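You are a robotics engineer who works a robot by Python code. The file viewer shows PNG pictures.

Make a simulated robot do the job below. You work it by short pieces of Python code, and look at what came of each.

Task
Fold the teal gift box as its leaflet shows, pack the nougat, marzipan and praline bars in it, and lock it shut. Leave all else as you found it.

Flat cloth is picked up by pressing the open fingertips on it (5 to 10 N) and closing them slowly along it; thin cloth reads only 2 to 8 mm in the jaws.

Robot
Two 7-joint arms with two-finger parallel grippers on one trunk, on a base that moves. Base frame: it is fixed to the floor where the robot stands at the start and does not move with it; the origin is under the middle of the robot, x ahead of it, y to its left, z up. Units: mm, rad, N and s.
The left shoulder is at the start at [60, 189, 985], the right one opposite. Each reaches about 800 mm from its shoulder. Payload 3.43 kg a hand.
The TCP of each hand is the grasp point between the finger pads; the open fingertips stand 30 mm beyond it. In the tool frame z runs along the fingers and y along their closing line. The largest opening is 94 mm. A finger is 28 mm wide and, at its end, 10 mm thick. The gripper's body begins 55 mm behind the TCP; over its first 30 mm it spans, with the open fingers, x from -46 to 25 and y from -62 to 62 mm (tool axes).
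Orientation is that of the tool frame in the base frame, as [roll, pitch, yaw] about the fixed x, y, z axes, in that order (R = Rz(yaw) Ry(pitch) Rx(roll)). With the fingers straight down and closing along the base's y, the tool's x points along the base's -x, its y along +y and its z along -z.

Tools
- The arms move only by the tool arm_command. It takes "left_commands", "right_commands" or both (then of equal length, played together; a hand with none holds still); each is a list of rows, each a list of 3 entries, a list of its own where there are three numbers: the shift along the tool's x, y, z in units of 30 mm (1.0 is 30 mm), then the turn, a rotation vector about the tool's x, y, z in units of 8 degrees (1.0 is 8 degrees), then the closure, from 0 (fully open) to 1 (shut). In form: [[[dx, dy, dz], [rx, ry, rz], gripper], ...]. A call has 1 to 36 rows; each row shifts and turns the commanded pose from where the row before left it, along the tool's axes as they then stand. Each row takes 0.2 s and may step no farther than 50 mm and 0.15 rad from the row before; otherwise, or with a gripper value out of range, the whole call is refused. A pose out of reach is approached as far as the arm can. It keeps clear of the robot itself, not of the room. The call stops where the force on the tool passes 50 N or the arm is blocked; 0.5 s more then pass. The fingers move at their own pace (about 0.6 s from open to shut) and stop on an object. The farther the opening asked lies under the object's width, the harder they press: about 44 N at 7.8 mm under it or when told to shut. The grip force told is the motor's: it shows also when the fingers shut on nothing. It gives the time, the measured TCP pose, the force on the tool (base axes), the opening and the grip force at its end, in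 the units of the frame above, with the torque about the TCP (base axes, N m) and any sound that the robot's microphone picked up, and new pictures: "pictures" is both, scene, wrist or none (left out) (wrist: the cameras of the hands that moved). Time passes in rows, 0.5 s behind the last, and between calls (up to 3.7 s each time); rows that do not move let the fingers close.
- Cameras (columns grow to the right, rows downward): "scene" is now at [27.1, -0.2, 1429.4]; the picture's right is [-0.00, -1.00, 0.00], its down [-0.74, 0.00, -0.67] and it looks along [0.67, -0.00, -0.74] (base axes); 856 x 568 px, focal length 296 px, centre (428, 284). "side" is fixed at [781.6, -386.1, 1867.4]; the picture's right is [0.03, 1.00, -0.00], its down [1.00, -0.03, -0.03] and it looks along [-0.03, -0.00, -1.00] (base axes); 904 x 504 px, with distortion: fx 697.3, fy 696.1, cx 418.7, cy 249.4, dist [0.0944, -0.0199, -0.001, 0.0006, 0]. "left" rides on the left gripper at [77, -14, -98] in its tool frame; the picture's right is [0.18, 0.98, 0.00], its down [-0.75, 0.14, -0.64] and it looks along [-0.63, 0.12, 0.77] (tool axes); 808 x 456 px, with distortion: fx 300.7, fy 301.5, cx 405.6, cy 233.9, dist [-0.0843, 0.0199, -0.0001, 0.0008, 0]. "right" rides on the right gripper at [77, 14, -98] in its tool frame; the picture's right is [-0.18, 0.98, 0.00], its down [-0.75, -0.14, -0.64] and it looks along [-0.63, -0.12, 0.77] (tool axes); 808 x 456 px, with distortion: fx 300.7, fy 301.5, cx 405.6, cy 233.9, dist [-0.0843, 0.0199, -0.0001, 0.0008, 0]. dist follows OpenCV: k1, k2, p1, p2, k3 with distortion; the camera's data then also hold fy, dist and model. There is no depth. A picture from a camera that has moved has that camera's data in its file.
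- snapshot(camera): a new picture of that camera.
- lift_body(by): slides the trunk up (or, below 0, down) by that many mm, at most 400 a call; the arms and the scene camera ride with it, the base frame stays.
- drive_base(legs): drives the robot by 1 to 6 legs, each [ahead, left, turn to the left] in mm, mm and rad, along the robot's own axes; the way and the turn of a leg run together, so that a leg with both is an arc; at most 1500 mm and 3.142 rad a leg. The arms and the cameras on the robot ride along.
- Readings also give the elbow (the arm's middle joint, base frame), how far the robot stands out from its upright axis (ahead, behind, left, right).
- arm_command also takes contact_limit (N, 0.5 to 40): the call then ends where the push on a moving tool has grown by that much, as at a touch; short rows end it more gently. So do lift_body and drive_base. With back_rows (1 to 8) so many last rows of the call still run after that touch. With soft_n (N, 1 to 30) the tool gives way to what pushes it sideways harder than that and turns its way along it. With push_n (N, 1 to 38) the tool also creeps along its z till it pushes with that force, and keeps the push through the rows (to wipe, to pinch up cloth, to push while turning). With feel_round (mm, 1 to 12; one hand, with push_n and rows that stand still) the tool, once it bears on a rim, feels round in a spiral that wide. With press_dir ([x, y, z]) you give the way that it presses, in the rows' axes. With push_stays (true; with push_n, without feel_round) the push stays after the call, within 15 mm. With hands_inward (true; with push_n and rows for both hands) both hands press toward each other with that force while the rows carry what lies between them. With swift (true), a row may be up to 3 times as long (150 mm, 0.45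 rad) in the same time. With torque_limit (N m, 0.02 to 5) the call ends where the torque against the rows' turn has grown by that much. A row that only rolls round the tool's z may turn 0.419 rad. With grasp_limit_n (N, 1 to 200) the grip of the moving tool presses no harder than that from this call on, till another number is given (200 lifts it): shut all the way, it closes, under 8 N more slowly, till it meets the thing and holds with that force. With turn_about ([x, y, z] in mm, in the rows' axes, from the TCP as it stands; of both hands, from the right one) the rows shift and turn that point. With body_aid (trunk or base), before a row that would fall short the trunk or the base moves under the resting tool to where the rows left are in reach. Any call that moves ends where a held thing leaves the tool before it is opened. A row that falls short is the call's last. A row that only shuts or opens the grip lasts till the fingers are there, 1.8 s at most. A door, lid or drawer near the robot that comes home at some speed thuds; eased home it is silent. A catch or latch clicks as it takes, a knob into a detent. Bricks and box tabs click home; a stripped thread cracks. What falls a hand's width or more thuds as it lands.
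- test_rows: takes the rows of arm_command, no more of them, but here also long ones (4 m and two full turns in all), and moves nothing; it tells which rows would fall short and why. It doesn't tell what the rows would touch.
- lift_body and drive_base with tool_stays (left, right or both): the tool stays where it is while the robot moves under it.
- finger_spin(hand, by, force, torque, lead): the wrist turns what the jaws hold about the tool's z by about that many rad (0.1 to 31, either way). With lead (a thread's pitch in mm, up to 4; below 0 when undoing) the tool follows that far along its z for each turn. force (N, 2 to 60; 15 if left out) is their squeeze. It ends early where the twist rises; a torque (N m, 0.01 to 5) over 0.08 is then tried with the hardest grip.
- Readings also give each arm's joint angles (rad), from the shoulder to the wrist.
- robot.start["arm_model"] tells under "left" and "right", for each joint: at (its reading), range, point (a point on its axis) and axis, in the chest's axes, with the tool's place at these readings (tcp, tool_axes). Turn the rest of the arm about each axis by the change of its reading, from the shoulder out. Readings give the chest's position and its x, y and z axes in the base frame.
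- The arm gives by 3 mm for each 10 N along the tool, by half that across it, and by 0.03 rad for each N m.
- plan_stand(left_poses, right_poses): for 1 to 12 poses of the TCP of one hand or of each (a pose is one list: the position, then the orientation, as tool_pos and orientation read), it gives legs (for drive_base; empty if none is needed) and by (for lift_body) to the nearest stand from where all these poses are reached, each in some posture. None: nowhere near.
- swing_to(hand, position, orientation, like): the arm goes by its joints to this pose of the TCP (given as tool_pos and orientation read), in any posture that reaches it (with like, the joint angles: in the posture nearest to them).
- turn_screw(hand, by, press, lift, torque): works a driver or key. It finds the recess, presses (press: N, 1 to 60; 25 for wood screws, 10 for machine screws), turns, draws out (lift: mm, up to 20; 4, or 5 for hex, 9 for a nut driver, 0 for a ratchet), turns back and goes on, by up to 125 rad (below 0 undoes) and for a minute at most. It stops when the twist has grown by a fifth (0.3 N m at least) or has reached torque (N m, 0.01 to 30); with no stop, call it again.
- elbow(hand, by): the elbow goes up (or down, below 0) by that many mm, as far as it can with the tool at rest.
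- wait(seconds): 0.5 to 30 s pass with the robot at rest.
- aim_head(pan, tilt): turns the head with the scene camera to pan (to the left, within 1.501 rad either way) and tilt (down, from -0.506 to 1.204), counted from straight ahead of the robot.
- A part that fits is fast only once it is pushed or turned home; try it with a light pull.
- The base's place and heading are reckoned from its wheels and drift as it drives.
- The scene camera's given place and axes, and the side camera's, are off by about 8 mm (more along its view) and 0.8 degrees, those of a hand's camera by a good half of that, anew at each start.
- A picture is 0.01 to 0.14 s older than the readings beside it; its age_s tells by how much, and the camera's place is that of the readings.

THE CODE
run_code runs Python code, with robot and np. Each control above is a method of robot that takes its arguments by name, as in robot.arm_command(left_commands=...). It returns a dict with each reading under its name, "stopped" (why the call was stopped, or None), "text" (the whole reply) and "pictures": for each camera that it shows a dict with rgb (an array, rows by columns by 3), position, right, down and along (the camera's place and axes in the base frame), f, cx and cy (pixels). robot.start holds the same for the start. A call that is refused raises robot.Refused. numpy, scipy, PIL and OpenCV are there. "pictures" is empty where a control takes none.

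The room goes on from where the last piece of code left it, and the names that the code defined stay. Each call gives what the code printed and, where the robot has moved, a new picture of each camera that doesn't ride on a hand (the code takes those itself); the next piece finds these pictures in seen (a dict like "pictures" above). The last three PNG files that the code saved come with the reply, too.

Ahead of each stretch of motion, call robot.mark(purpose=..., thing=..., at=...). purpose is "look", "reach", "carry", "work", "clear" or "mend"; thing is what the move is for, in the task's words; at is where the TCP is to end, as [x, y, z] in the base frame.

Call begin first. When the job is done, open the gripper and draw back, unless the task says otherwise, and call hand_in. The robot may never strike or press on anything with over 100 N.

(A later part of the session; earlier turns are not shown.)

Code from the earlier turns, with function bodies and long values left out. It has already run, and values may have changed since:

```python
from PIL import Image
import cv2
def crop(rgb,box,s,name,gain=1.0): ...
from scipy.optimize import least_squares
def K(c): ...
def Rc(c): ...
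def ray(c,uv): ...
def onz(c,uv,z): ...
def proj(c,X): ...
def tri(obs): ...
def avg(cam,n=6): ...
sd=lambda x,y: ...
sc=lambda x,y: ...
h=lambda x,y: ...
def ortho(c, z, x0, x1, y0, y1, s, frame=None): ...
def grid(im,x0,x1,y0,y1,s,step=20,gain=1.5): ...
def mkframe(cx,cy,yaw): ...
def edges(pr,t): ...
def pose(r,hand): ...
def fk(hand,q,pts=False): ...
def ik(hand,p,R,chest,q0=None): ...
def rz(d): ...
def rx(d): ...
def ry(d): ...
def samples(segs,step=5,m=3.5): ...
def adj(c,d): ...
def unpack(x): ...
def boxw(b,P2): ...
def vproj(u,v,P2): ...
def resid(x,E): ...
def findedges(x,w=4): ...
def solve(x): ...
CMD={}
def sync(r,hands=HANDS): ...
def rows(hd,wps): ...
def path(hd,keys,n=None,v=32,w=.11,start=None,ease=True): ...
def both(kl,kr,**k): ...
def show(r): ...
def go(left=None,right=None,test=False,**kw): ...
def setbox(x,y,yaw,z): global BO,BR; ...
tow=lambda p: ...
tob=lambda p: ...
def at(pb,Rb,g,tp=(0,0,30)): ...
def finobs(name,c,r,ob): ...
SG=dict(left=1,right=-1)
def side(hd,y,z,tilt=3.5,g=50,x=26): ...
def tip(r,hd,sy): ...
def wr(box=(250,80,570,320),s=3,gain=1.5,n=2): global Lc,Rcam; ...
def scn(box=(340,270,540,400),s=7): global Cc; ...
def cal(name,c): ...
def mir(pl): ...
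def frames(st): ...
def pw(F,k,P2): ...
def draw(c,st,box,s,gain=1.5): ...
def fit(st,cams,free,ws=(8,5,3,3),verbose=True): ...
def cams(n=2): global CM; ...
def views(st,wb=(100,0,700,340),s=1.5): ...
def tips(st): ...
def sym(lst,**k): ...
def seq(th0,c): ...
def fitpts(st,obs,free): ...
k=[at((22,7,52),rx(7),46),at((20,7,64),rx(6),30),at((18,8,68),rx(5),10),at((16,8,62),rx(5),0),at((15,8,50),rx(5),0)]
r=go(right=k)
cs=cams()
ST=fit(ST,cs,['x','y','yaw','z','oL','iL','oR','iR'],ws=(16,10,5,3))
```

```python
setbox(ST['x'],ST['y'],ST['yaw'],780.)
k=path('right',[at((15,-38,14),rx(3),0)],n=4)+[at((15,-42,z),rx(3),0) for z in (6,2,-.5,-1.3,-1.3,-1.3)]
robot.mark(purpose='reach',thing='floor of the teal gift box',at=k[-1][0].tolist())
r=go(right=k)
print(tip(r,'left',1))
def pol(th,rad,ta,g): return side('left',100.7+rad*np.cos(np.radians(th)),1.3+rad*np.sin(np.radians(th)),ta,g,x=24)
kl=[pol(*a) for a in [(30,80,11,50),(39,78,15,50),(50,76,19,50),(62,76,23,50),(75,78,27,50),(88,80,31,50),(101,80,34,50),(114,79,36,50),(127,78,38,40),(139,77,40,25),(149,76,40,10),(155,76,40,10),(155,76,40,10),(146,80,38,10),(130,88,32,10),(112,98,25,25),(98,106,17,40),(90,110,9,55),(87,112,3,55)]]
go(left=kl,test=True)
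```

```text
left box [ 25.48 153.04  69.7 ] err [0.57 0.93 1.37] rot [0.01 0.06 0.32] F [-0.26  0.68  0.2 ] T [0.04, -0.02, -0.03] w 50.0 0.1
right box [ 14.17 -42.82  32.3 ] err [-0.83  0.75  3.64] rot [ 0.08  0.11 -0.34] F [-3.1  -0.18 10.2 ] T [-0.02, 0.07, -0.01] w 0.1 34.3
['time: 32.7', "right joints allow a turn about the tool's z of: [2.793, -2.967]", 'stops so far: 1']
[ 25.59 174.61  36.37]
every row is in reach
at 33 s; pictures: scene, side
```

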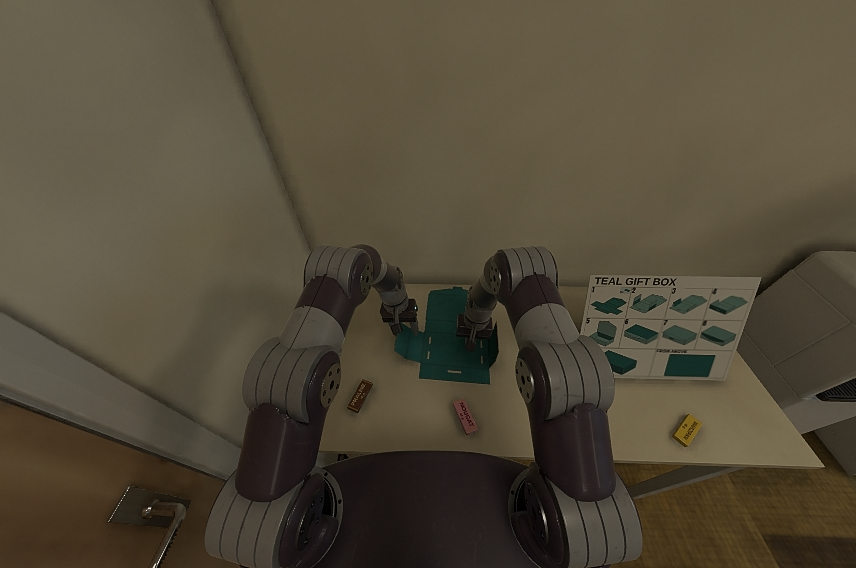

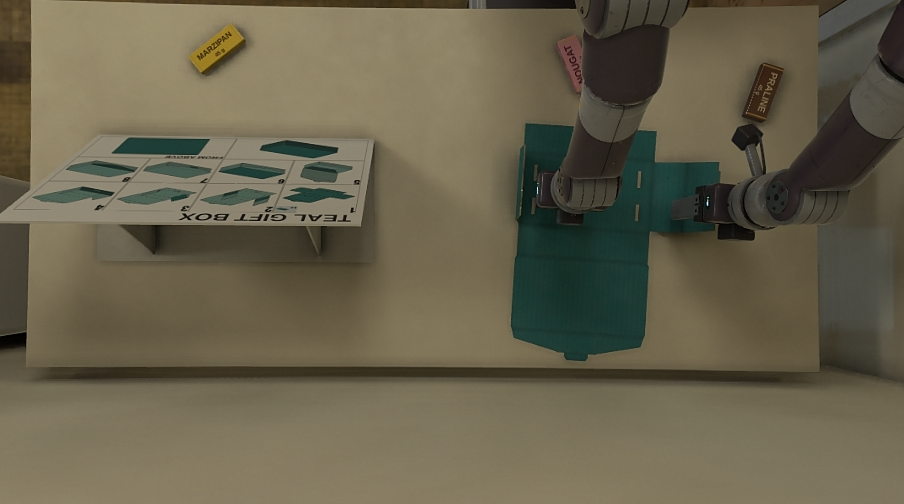

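```python
kl=kl[:16]+[pol(98,106,18,40),side('left',112,112,11,55),side('left',138,112,5,55),side('left',156,110,1,55),side('left',160,108,0,55)]
robot.mark(purpose='work',thing='left side wall of the teal gift box',at=kl[-1][0].tolist())
r=go(left=kl);cs=cams();ST.update(oL=75,iL=18)
ST=fit(ST,cs,['x','y','yaw','z','oL','iL','oR','iR'],ws=(20,16,10,5,3));views(ST,(100,0,700,400),1.5)
```

```text
left box [ 26.22 132.92 138.3 ] err [0.22 1.42 0.3 ] rot [-0.6   0.11  0.18] F [-0.65  0.54  0.3 ] T [-0.02, 0.01, 0.02] w 55.0 0.0
right box [ 14.37 -42.8   32.3 ] err [-0.63  0.77  3.64] rot [ 0.25  0.09 -0.22] F [-2.79 -0.26  9.8 ] T [-0.01, 0.04, -0.03] w 0.1 34.2
['time: 37.5', "left joints allow a turn about the tool's z of: [3.142, -2.793]", 'stops so far: 1']
{'x': (664.0, 0.1), 'y': (-121.9, 0.1), 'yaw': (-5.4, 0.0), 'z': (781.8, 0.1), 'oL': (55.0, 0.9), 'iL': (40.1, 1.6), 'oR': (76.1, 0.3), 'iR': (16.0, 0.5)} n 667 med 0.22
at 38 s; pictures: scene, side, a.png, b.png
```

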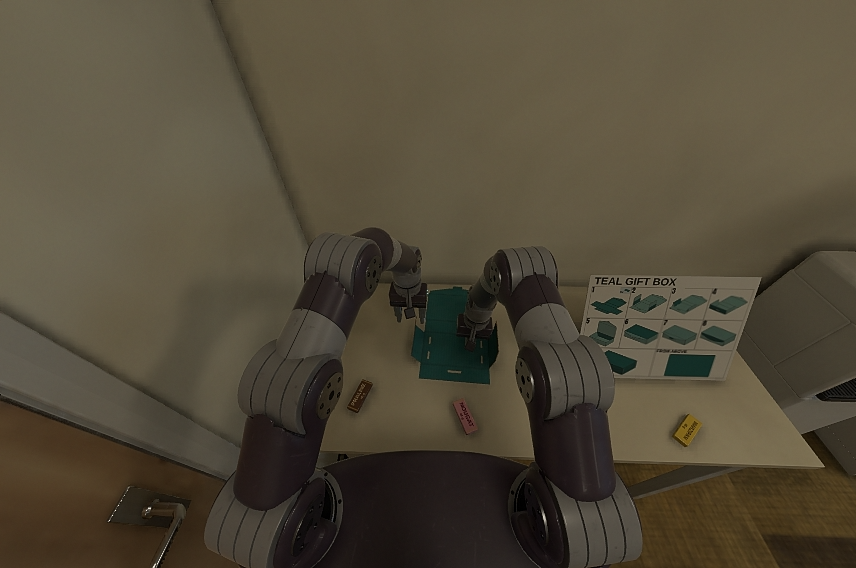

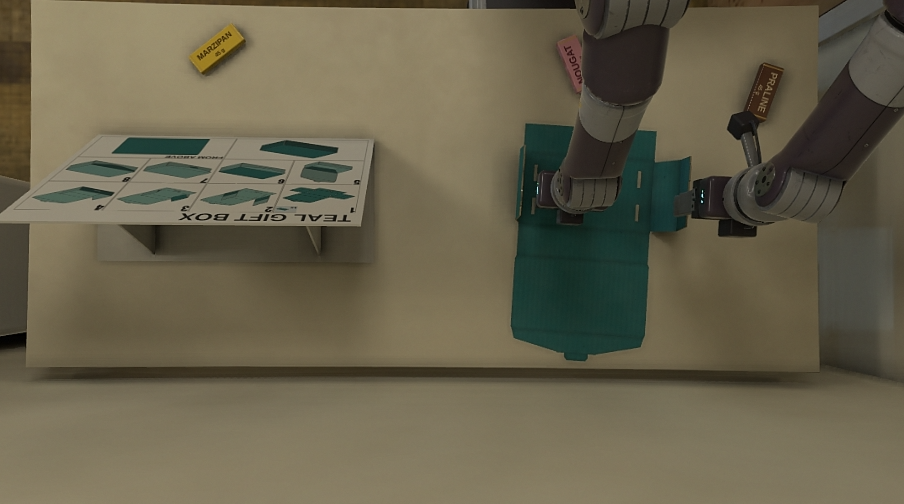

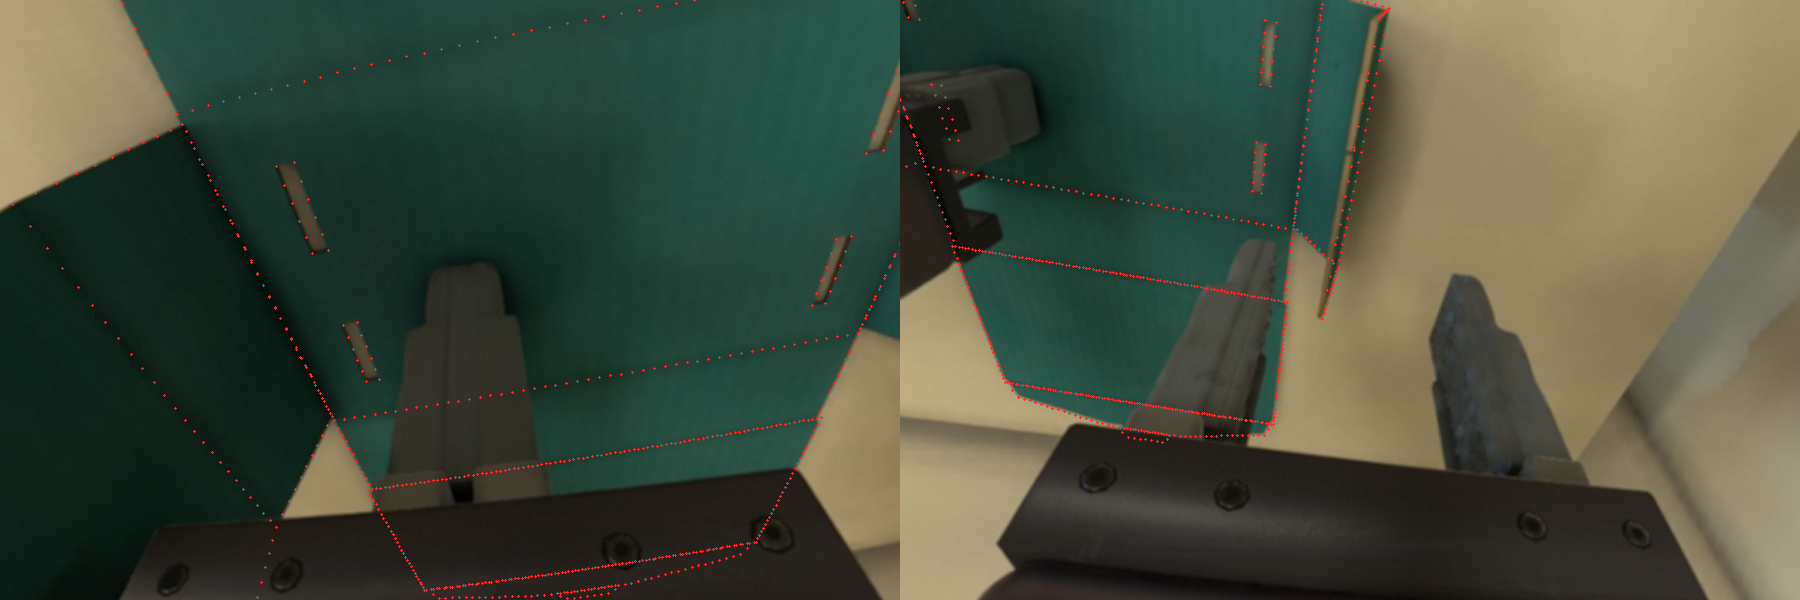

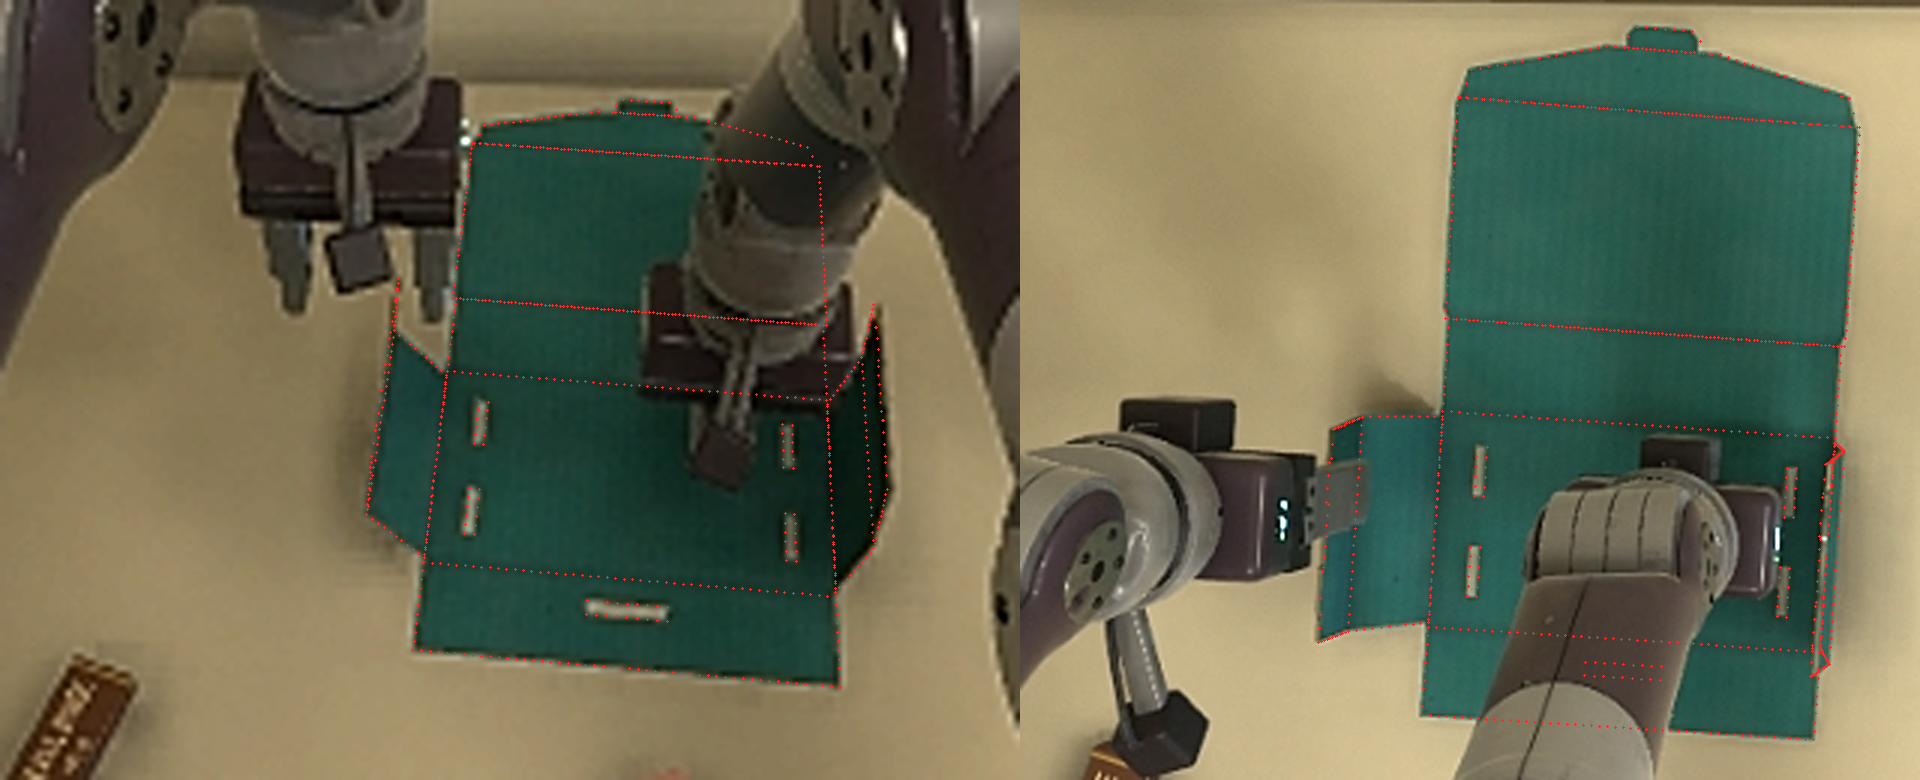

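```python
s=fit(ST,[CM['left']],['x','y','z','yaw','oL','iL']);print(tob(pw(frames(s),'iL',(26,199.25))[0]),tob(pw(frames(ST),'iL',(26,199.25))[0]),tip(r,'left',-1))
def nudge(hd,d): p,R,g=CMD[hd];CMD[hd]=(p+BR@np.array(d,float),R,g)
nudge('left',(.2,.9,.8));nudge('right',(-.5,.2,-.3))
def inn(hd,uu,z,g,x=24,tilt=0):
    s=SG[hd];return at((x,s*(100.7-uu),z),rx(-s*tilt),g,(0,-s*(g/2+1),30))
def Tz(a,f,d=52):
    a,f=np.radians([a,f]);return -46.55*np.cos(a)-d*np.cos(a+f),1.3+46.55*np.sin(a)+d*np.sin(a+f)
u0,z0=Tz(55,40)
kl=[inn('left',u0-2,z0+12,55),inn('left',u0-4,z0+5,55),inn('left',u0-4,z0+1,55),inn('left',u0-4,z0-2,55)]
for a,f in [(55,52),(59,61),(63,70),(67,79),(71,88),(75,96),(78,102)]:
    uu,z=Tz(a,f);kl.append(inn('left',uu-4,z+.5,55))
kl+=[inn('left',37,35.5,50),inn('left',31,26,42),inn('left',31,26,42)]
t=go(left=kl,test=True)
if 'every row' in t['text']:
    robot.mark(purpose='work',thing='left inner wall of the teal gift box',at=kl[-1][0].tolist())
    r=go(left=kl,grasp_limit_n=14);cs=cams();ST.update(oL=76,iL=130)
    ST=fit(ST,cs,['x','y','yaw','z','oL'],ws=(10,5,3));views(ST,(100,0,700,400),1.5)
```

```text
{'x': (663.9, 0.6), 'y': (-122.4, 0.2), 'z': (780.4, 0.3), 'yaw': (-5.5, 0.1), 'oL': (57.8, 1.8), 'iL': (40.1, 33.3)} n 125 med 0.16
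[ 26.39 117.16  91.34] [ 26.14 122.16  91.71] [ 26.28 104.1  108.6 ]
every row is in reach
left box [21.85 90.94 56.8 ] err [-2.15 -0.76  0.8 ] rot [-0.39 -0.14  0.29] F [-0.65  0.54  0.9 ] T [-0.01, 0.01, -0.04] w 43.0 0.1
right box [ 14.48 -42.89  32.3 ] err [-0.02  0.48  3.94] rot [ 0.25  0.09 -0.22] F [-3.31 -0.    9.3 ] T [0.01, 0.08, 0.0] w 0.1 34.5
['time: 40.7', "left joints allow a turn about the tool's z of: [3.316, -2.618]", 'stops so far: 1']
{'x': (664.0, 0.1), 'y': (-121.8, 0.1), 'yaw': (-5.4, 0.1), 'z': (781.9, 0.1), 'oL': (74.9, 0.2)} n 486 med 0.16
at 41 s; pictures: scene, side, a.png, b.png
```

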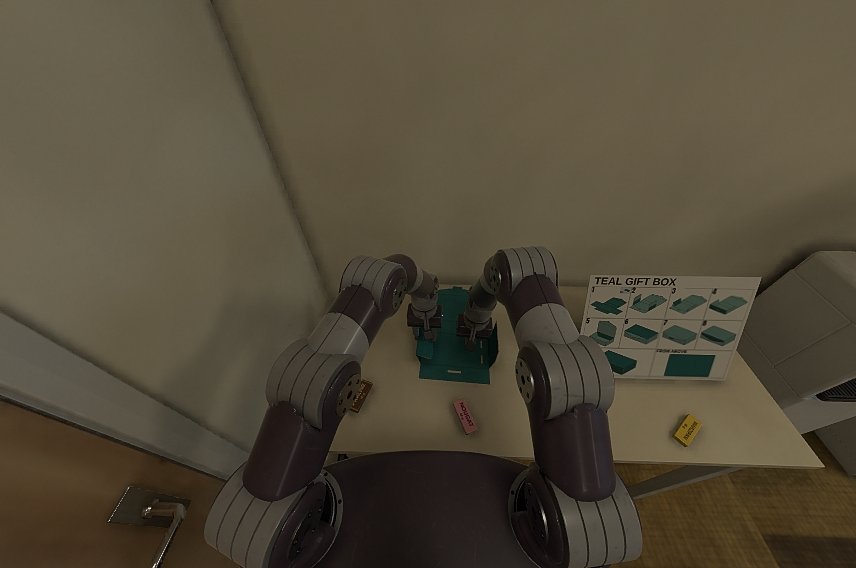

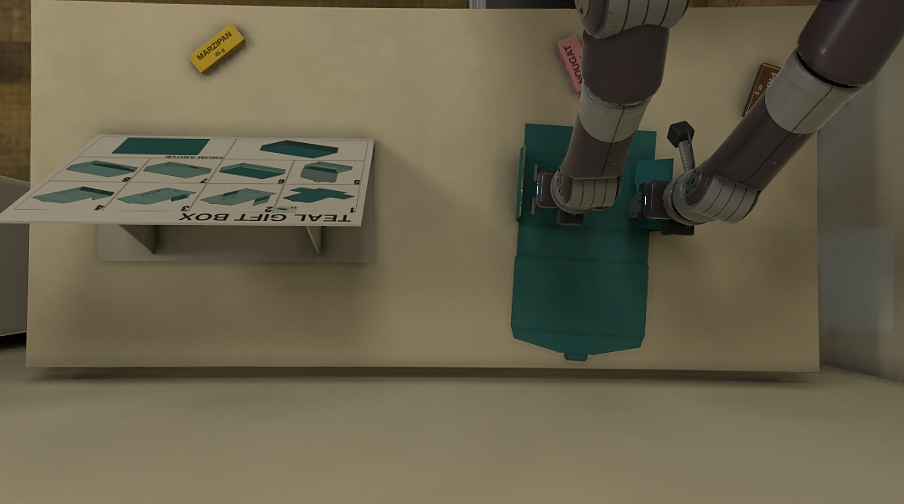

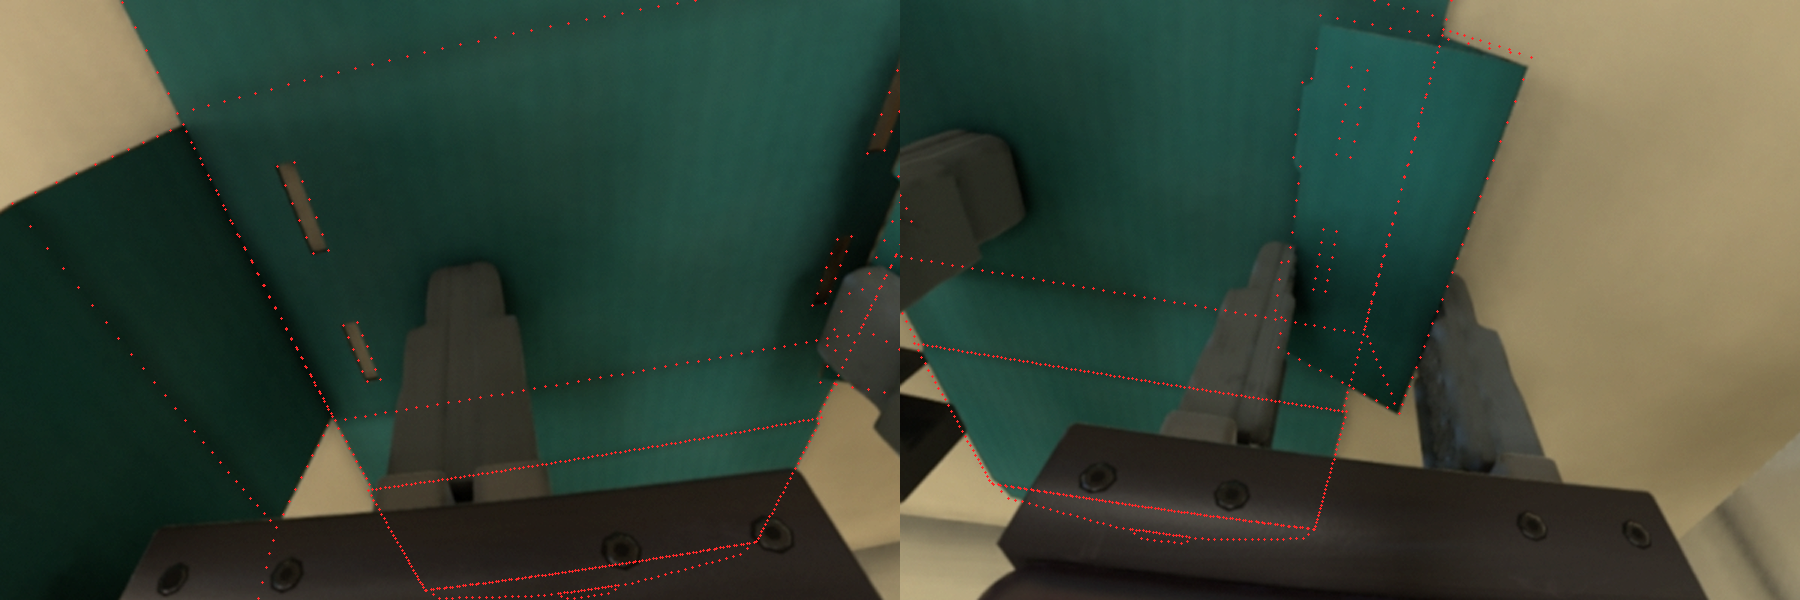

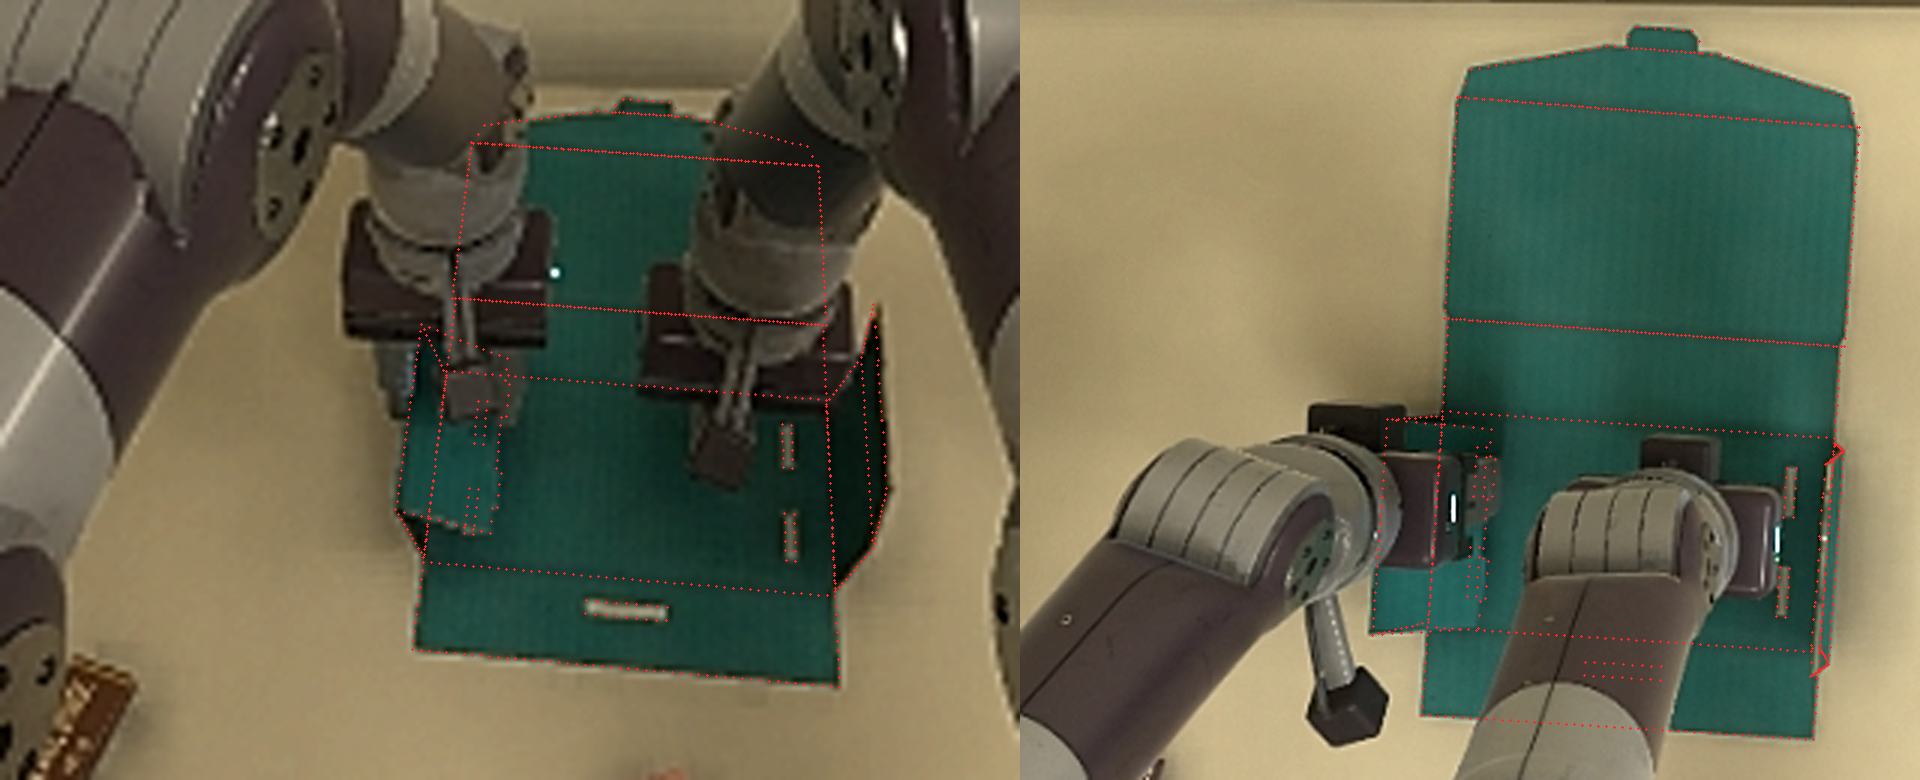

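```python
def pinch(hd,a,sg,d,x=24,t=1.2):
    a,sg=np.radians([a,sg]);Mu,Mz=-46.55*np.cos(a),1.3+46.55*np.sin(a)
    uu=Mu+d*np.cos(sg)+t*np.sin(sg);z=Mz-d*np.sin(sg)+t*np.cos(sg);g=uu-(Mu-1.4)-2
    return inn(hd,uu,z,g,x)
PIN=[(76,35,44),(78,45,41),(81,53,38.5),(84,59.5,37),(84,59.5,37),(87,65.5,35),(89.5,65.5,35),(90.5,65.5,35),(90.5,65.5,35),(90.5,65.5,35)]
kl=[pinch('left',*a) for a in PIN];print([round(k[2],1) for k in kl])
robot.mark(purpose='work',thing='left inner wall of the teal gift box',at=kl[-1][0].tolist())
r=go(left=kl);cs=cams();ST.update(oL=90,iL=156)
ST=fit(ST,cs,['x','y','yaw','z','oL'],ws=(10,5,3));views(ST,(100,0,700,400),1.5)
a=cv2.resize(CM['right']['rgb'][20:280,600:808],None,fx=4,fy=4,interpolation=cv2.INTER_CUBIC);b=cv2.resize(CM['left']['rgb'][0:260,320:540],None,fx=4,fy=4,interpolation=cv2.INTER_CUBIC)
Image.fromarray(np.clip(np.hstack([a,b])*2.2,0,255).astype(np.uint8)).save('c.png')
```

```text
[np.float64(36.1), np.float64(29.2), np.float64(23.5), np.float64(19.2), np.float64(19.2), np.float64(15.0), np.float64(15.0), np.float64(15.0), np.float64(15.0), np.float64(15.0)]
left box [24.09 94.97 47.8 ] err [0.09 1.77 1.3 ] rot [-0.25  0.2   0.01] F [ 0.82  4.19 -0.9 ] T [-0.15, 0.02, -0.04] w 16.7 8.6
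right box [ 14.67 -42.78  32.3 ] err [0.17 0.59 3.94] rot [ 0.13  0.05 -0.22] F [-3.   -1.28 12.7 ] T [-0.04, 0.07, 0.02] w 0.1 34.4
['time: 47.9', "left joints allow a turn about the tool's z of: [3.316, -2.618]", 'heard: click, click', 'stops so far: 1']
{'x': (664.1, 0.1), 'y': (-121.7, 0.1), 'yaw': (-5.2, 0.1), 'z': (781.8, 0.1), 'oL': (89.0, 0.2)} n 497 med 0.2
at 48 s; pictures: scene, side, a.png, b.png, c.png
```

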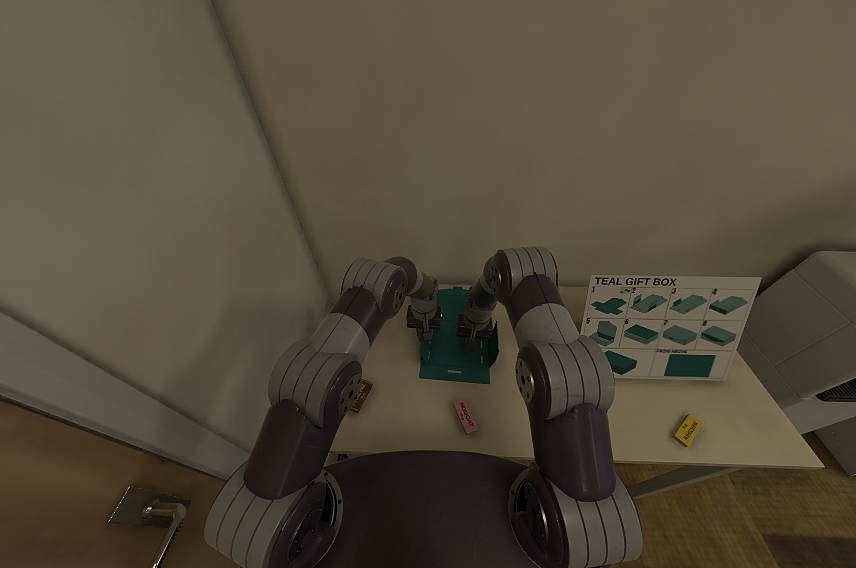

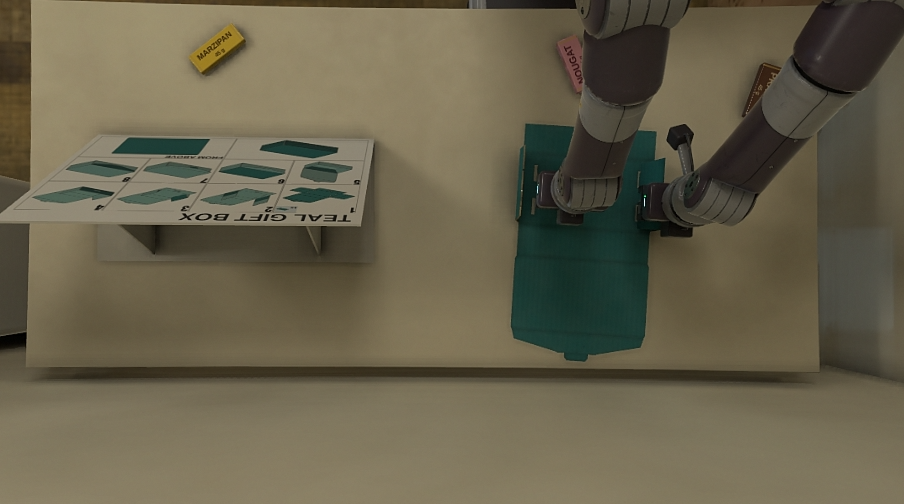

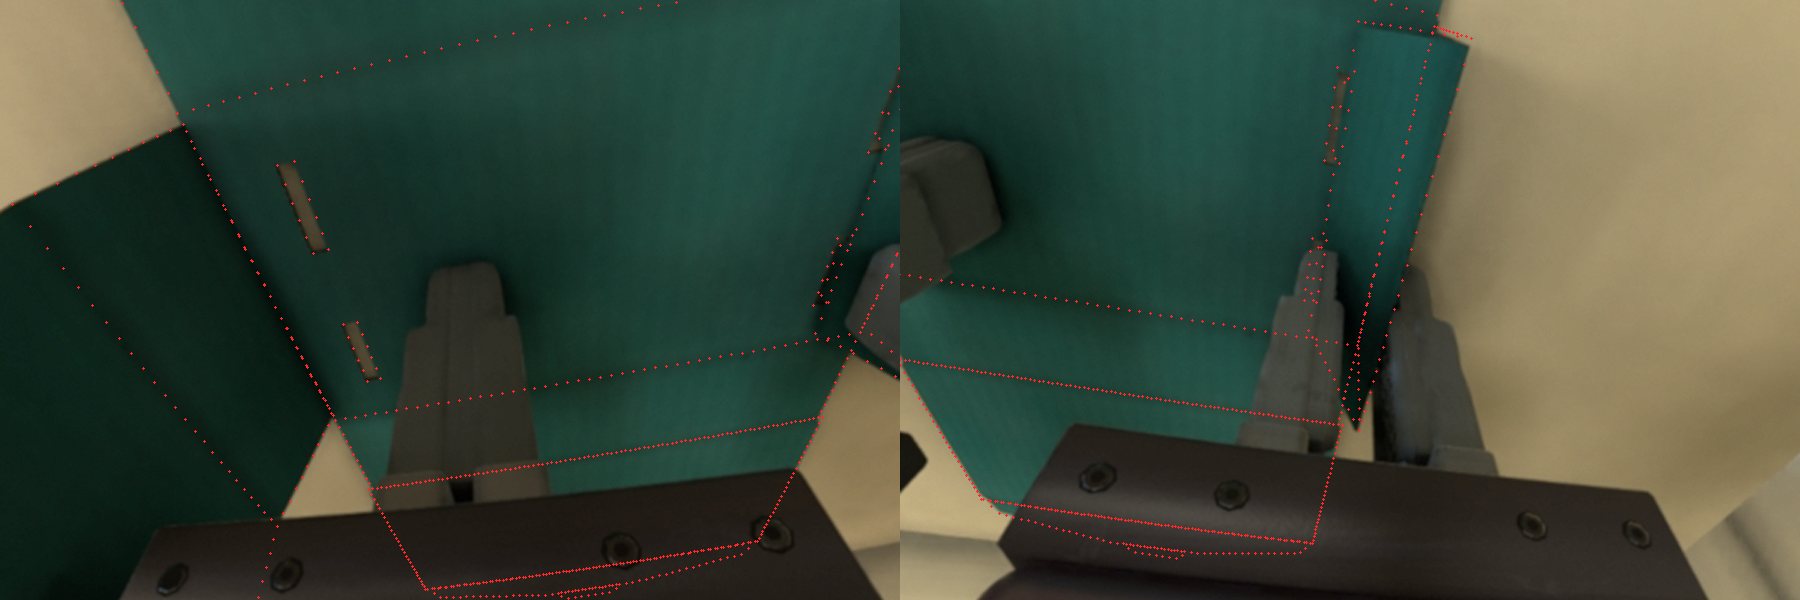

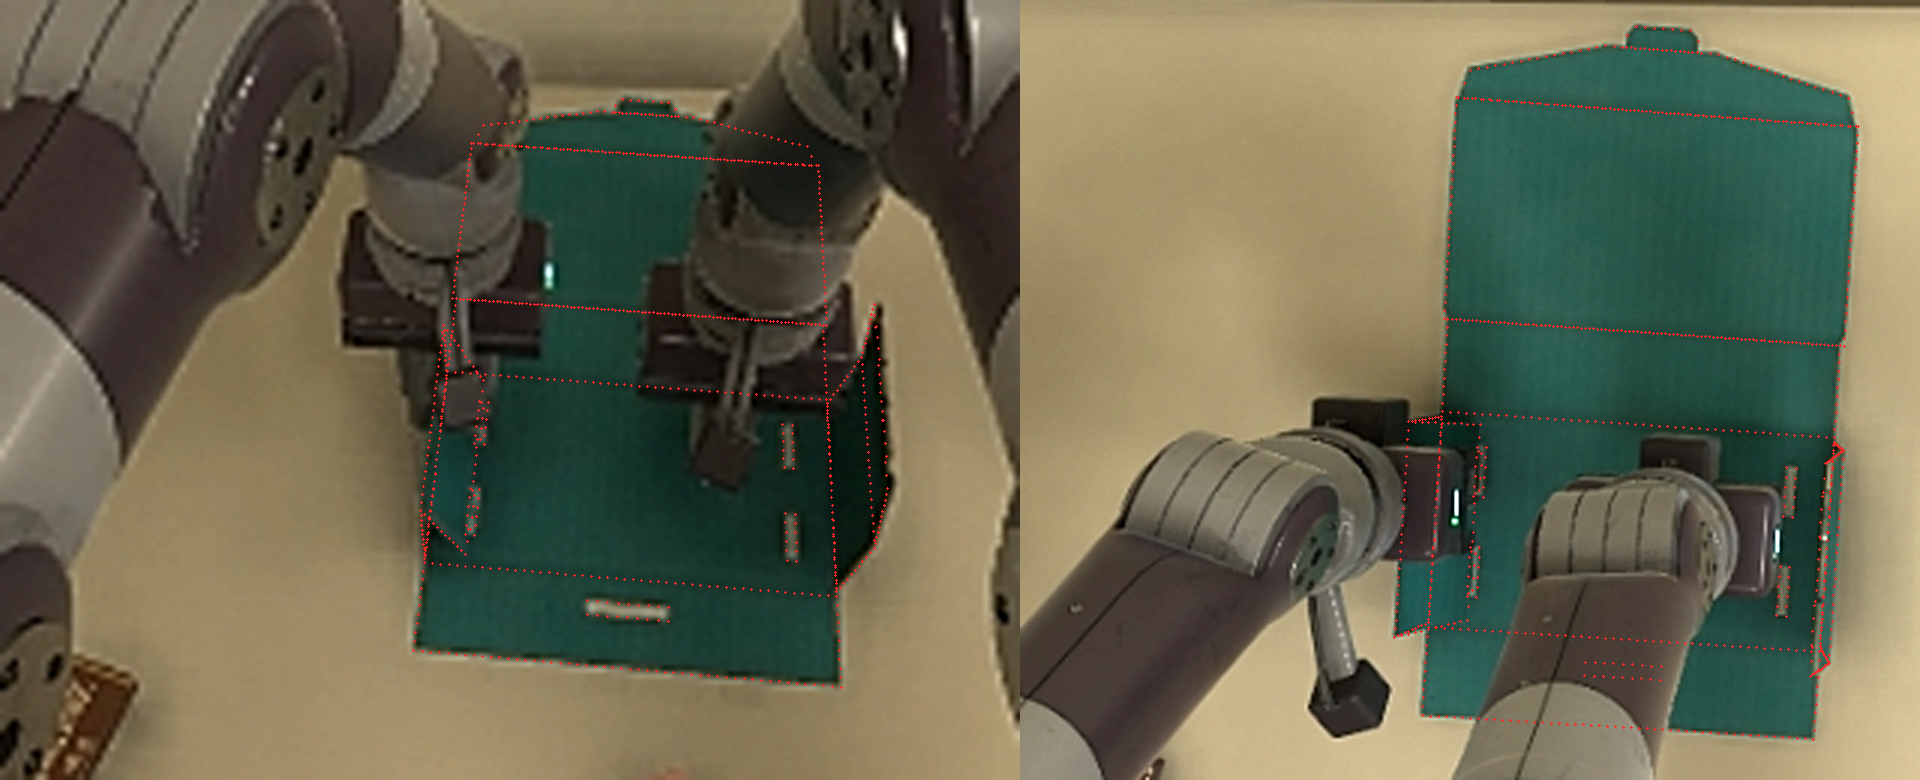

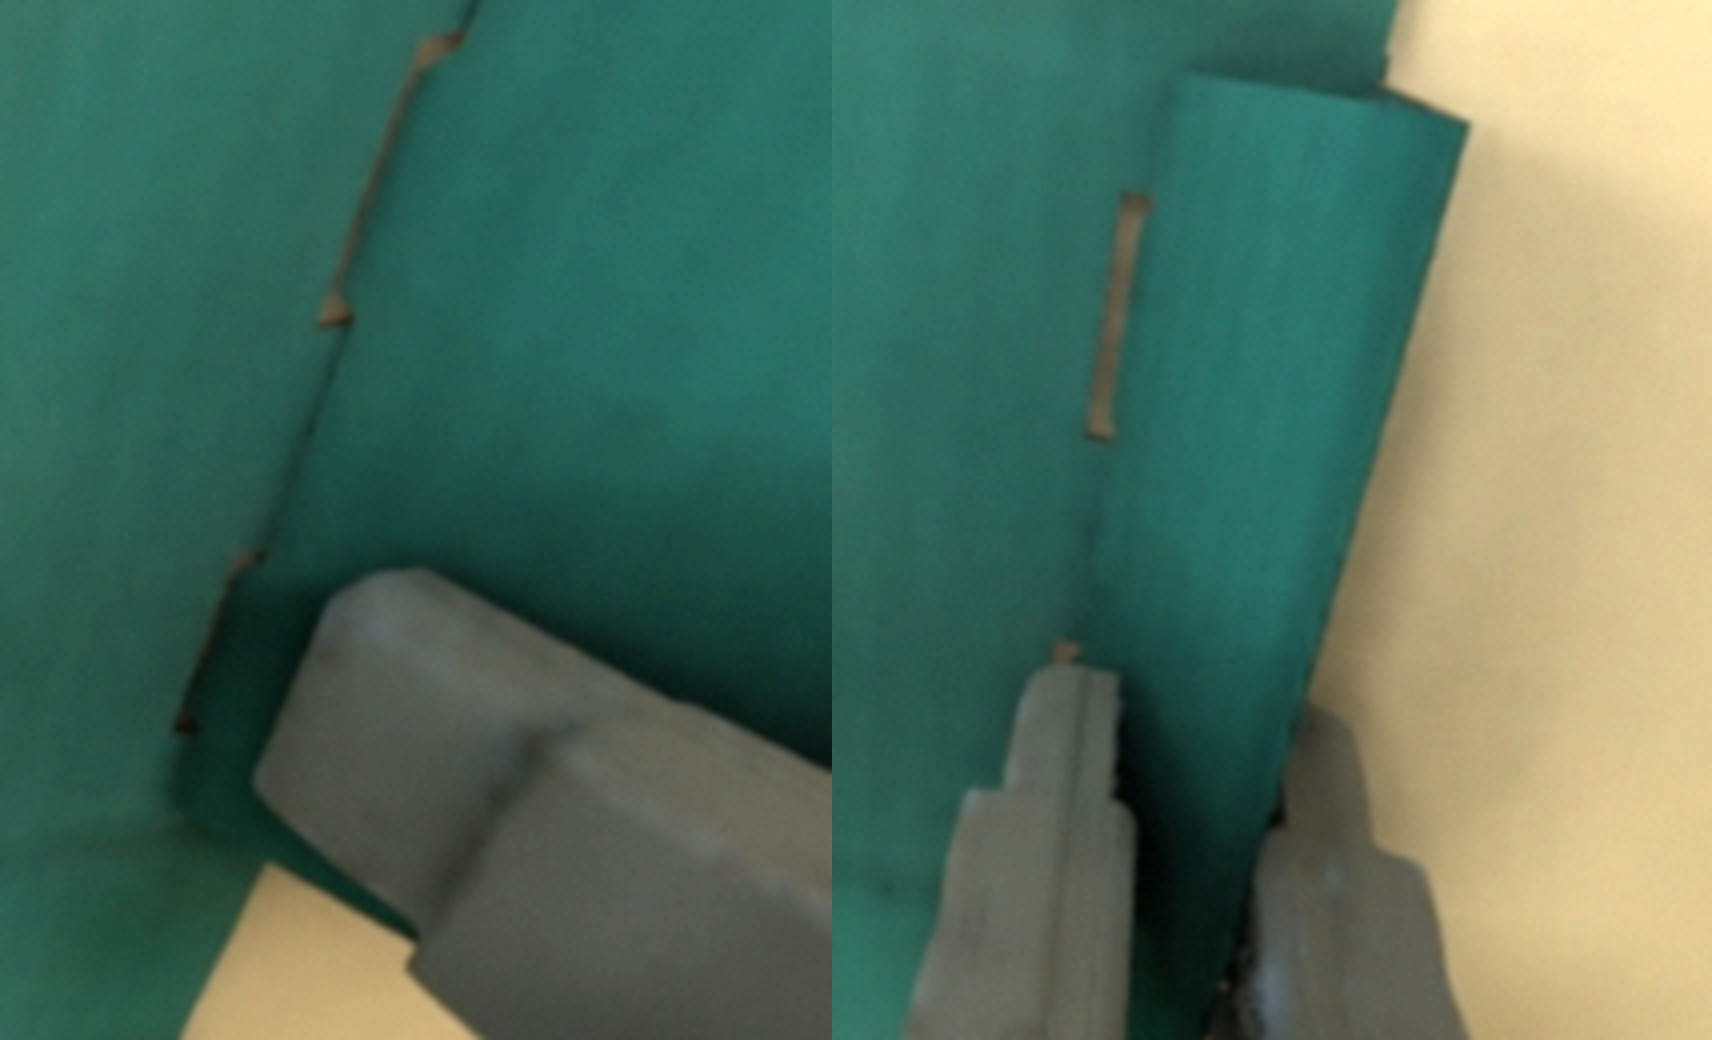

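```python
setbox(ST['x'],ST['y'],ST['yaw'],780.)
k=[at((15,-42,8),rx(3),0)]
k+=path('right',[at((17,-42,70),rx(1),25),at((20,-62,108),rx(0),50),at((23,-105,114),rx(0),55),inn('right',-14,106,55)],start=k[0],v=26)
robot.mark(purpose='reach',thing='right inner wall of the teal gift box',at=k[-1][0].tolist())
r=go(right=k);cs=cams();ST.update(oR=76,iR=14)
ST=fit(ST,cs,['x','y','yaw','z','oR','iR'],ws=(10,5,3));views(ST,(100,0,700,400),1.5)
print(tob(pw(frames(ST),'iR',(26,-199.25))[0]),tip(r,'right',1))
crop(CM['right']['rgb'],(300,0,560,260),4,'c.png',1.8)
```

```text
left box [24.2  91.22 46.6 ] err [ 0.16 -2.24  0.1 ] rot [-0.41  0.27  0.01] F [1.47 0.44 1.1 ] T [-0.23, 0.0, -0.01] w 16.3 7.6
right box [  26.09 -143.59  136.1 ] err [ 2.09 -0.39  0.1 ] rot [ 0.   -0.35 -0.31] F [-0.17 -0.32  1.  ] T [-0.01, -0.02, -0.01] w 54.9 0.1
['time: 50.3', "right joints allow a turn about the tool's z of: [2.967, -2.967]", 'stops so far: 1']
{'x': (664.8, 0.1), 'y': (-124.4, 0.1), 'yaw': (-5.0, 0.1), 'z': (782.6, 0.1), 'oR': (82.7, 0.2), 'iR': (0.6, 1.0)} n 629 med 0.18
[  27.37 -115.11  100.41] [  26.42 -115.12  106.12]
at 50 s; pictures: scene, side, a.png, b.png, c.png
```

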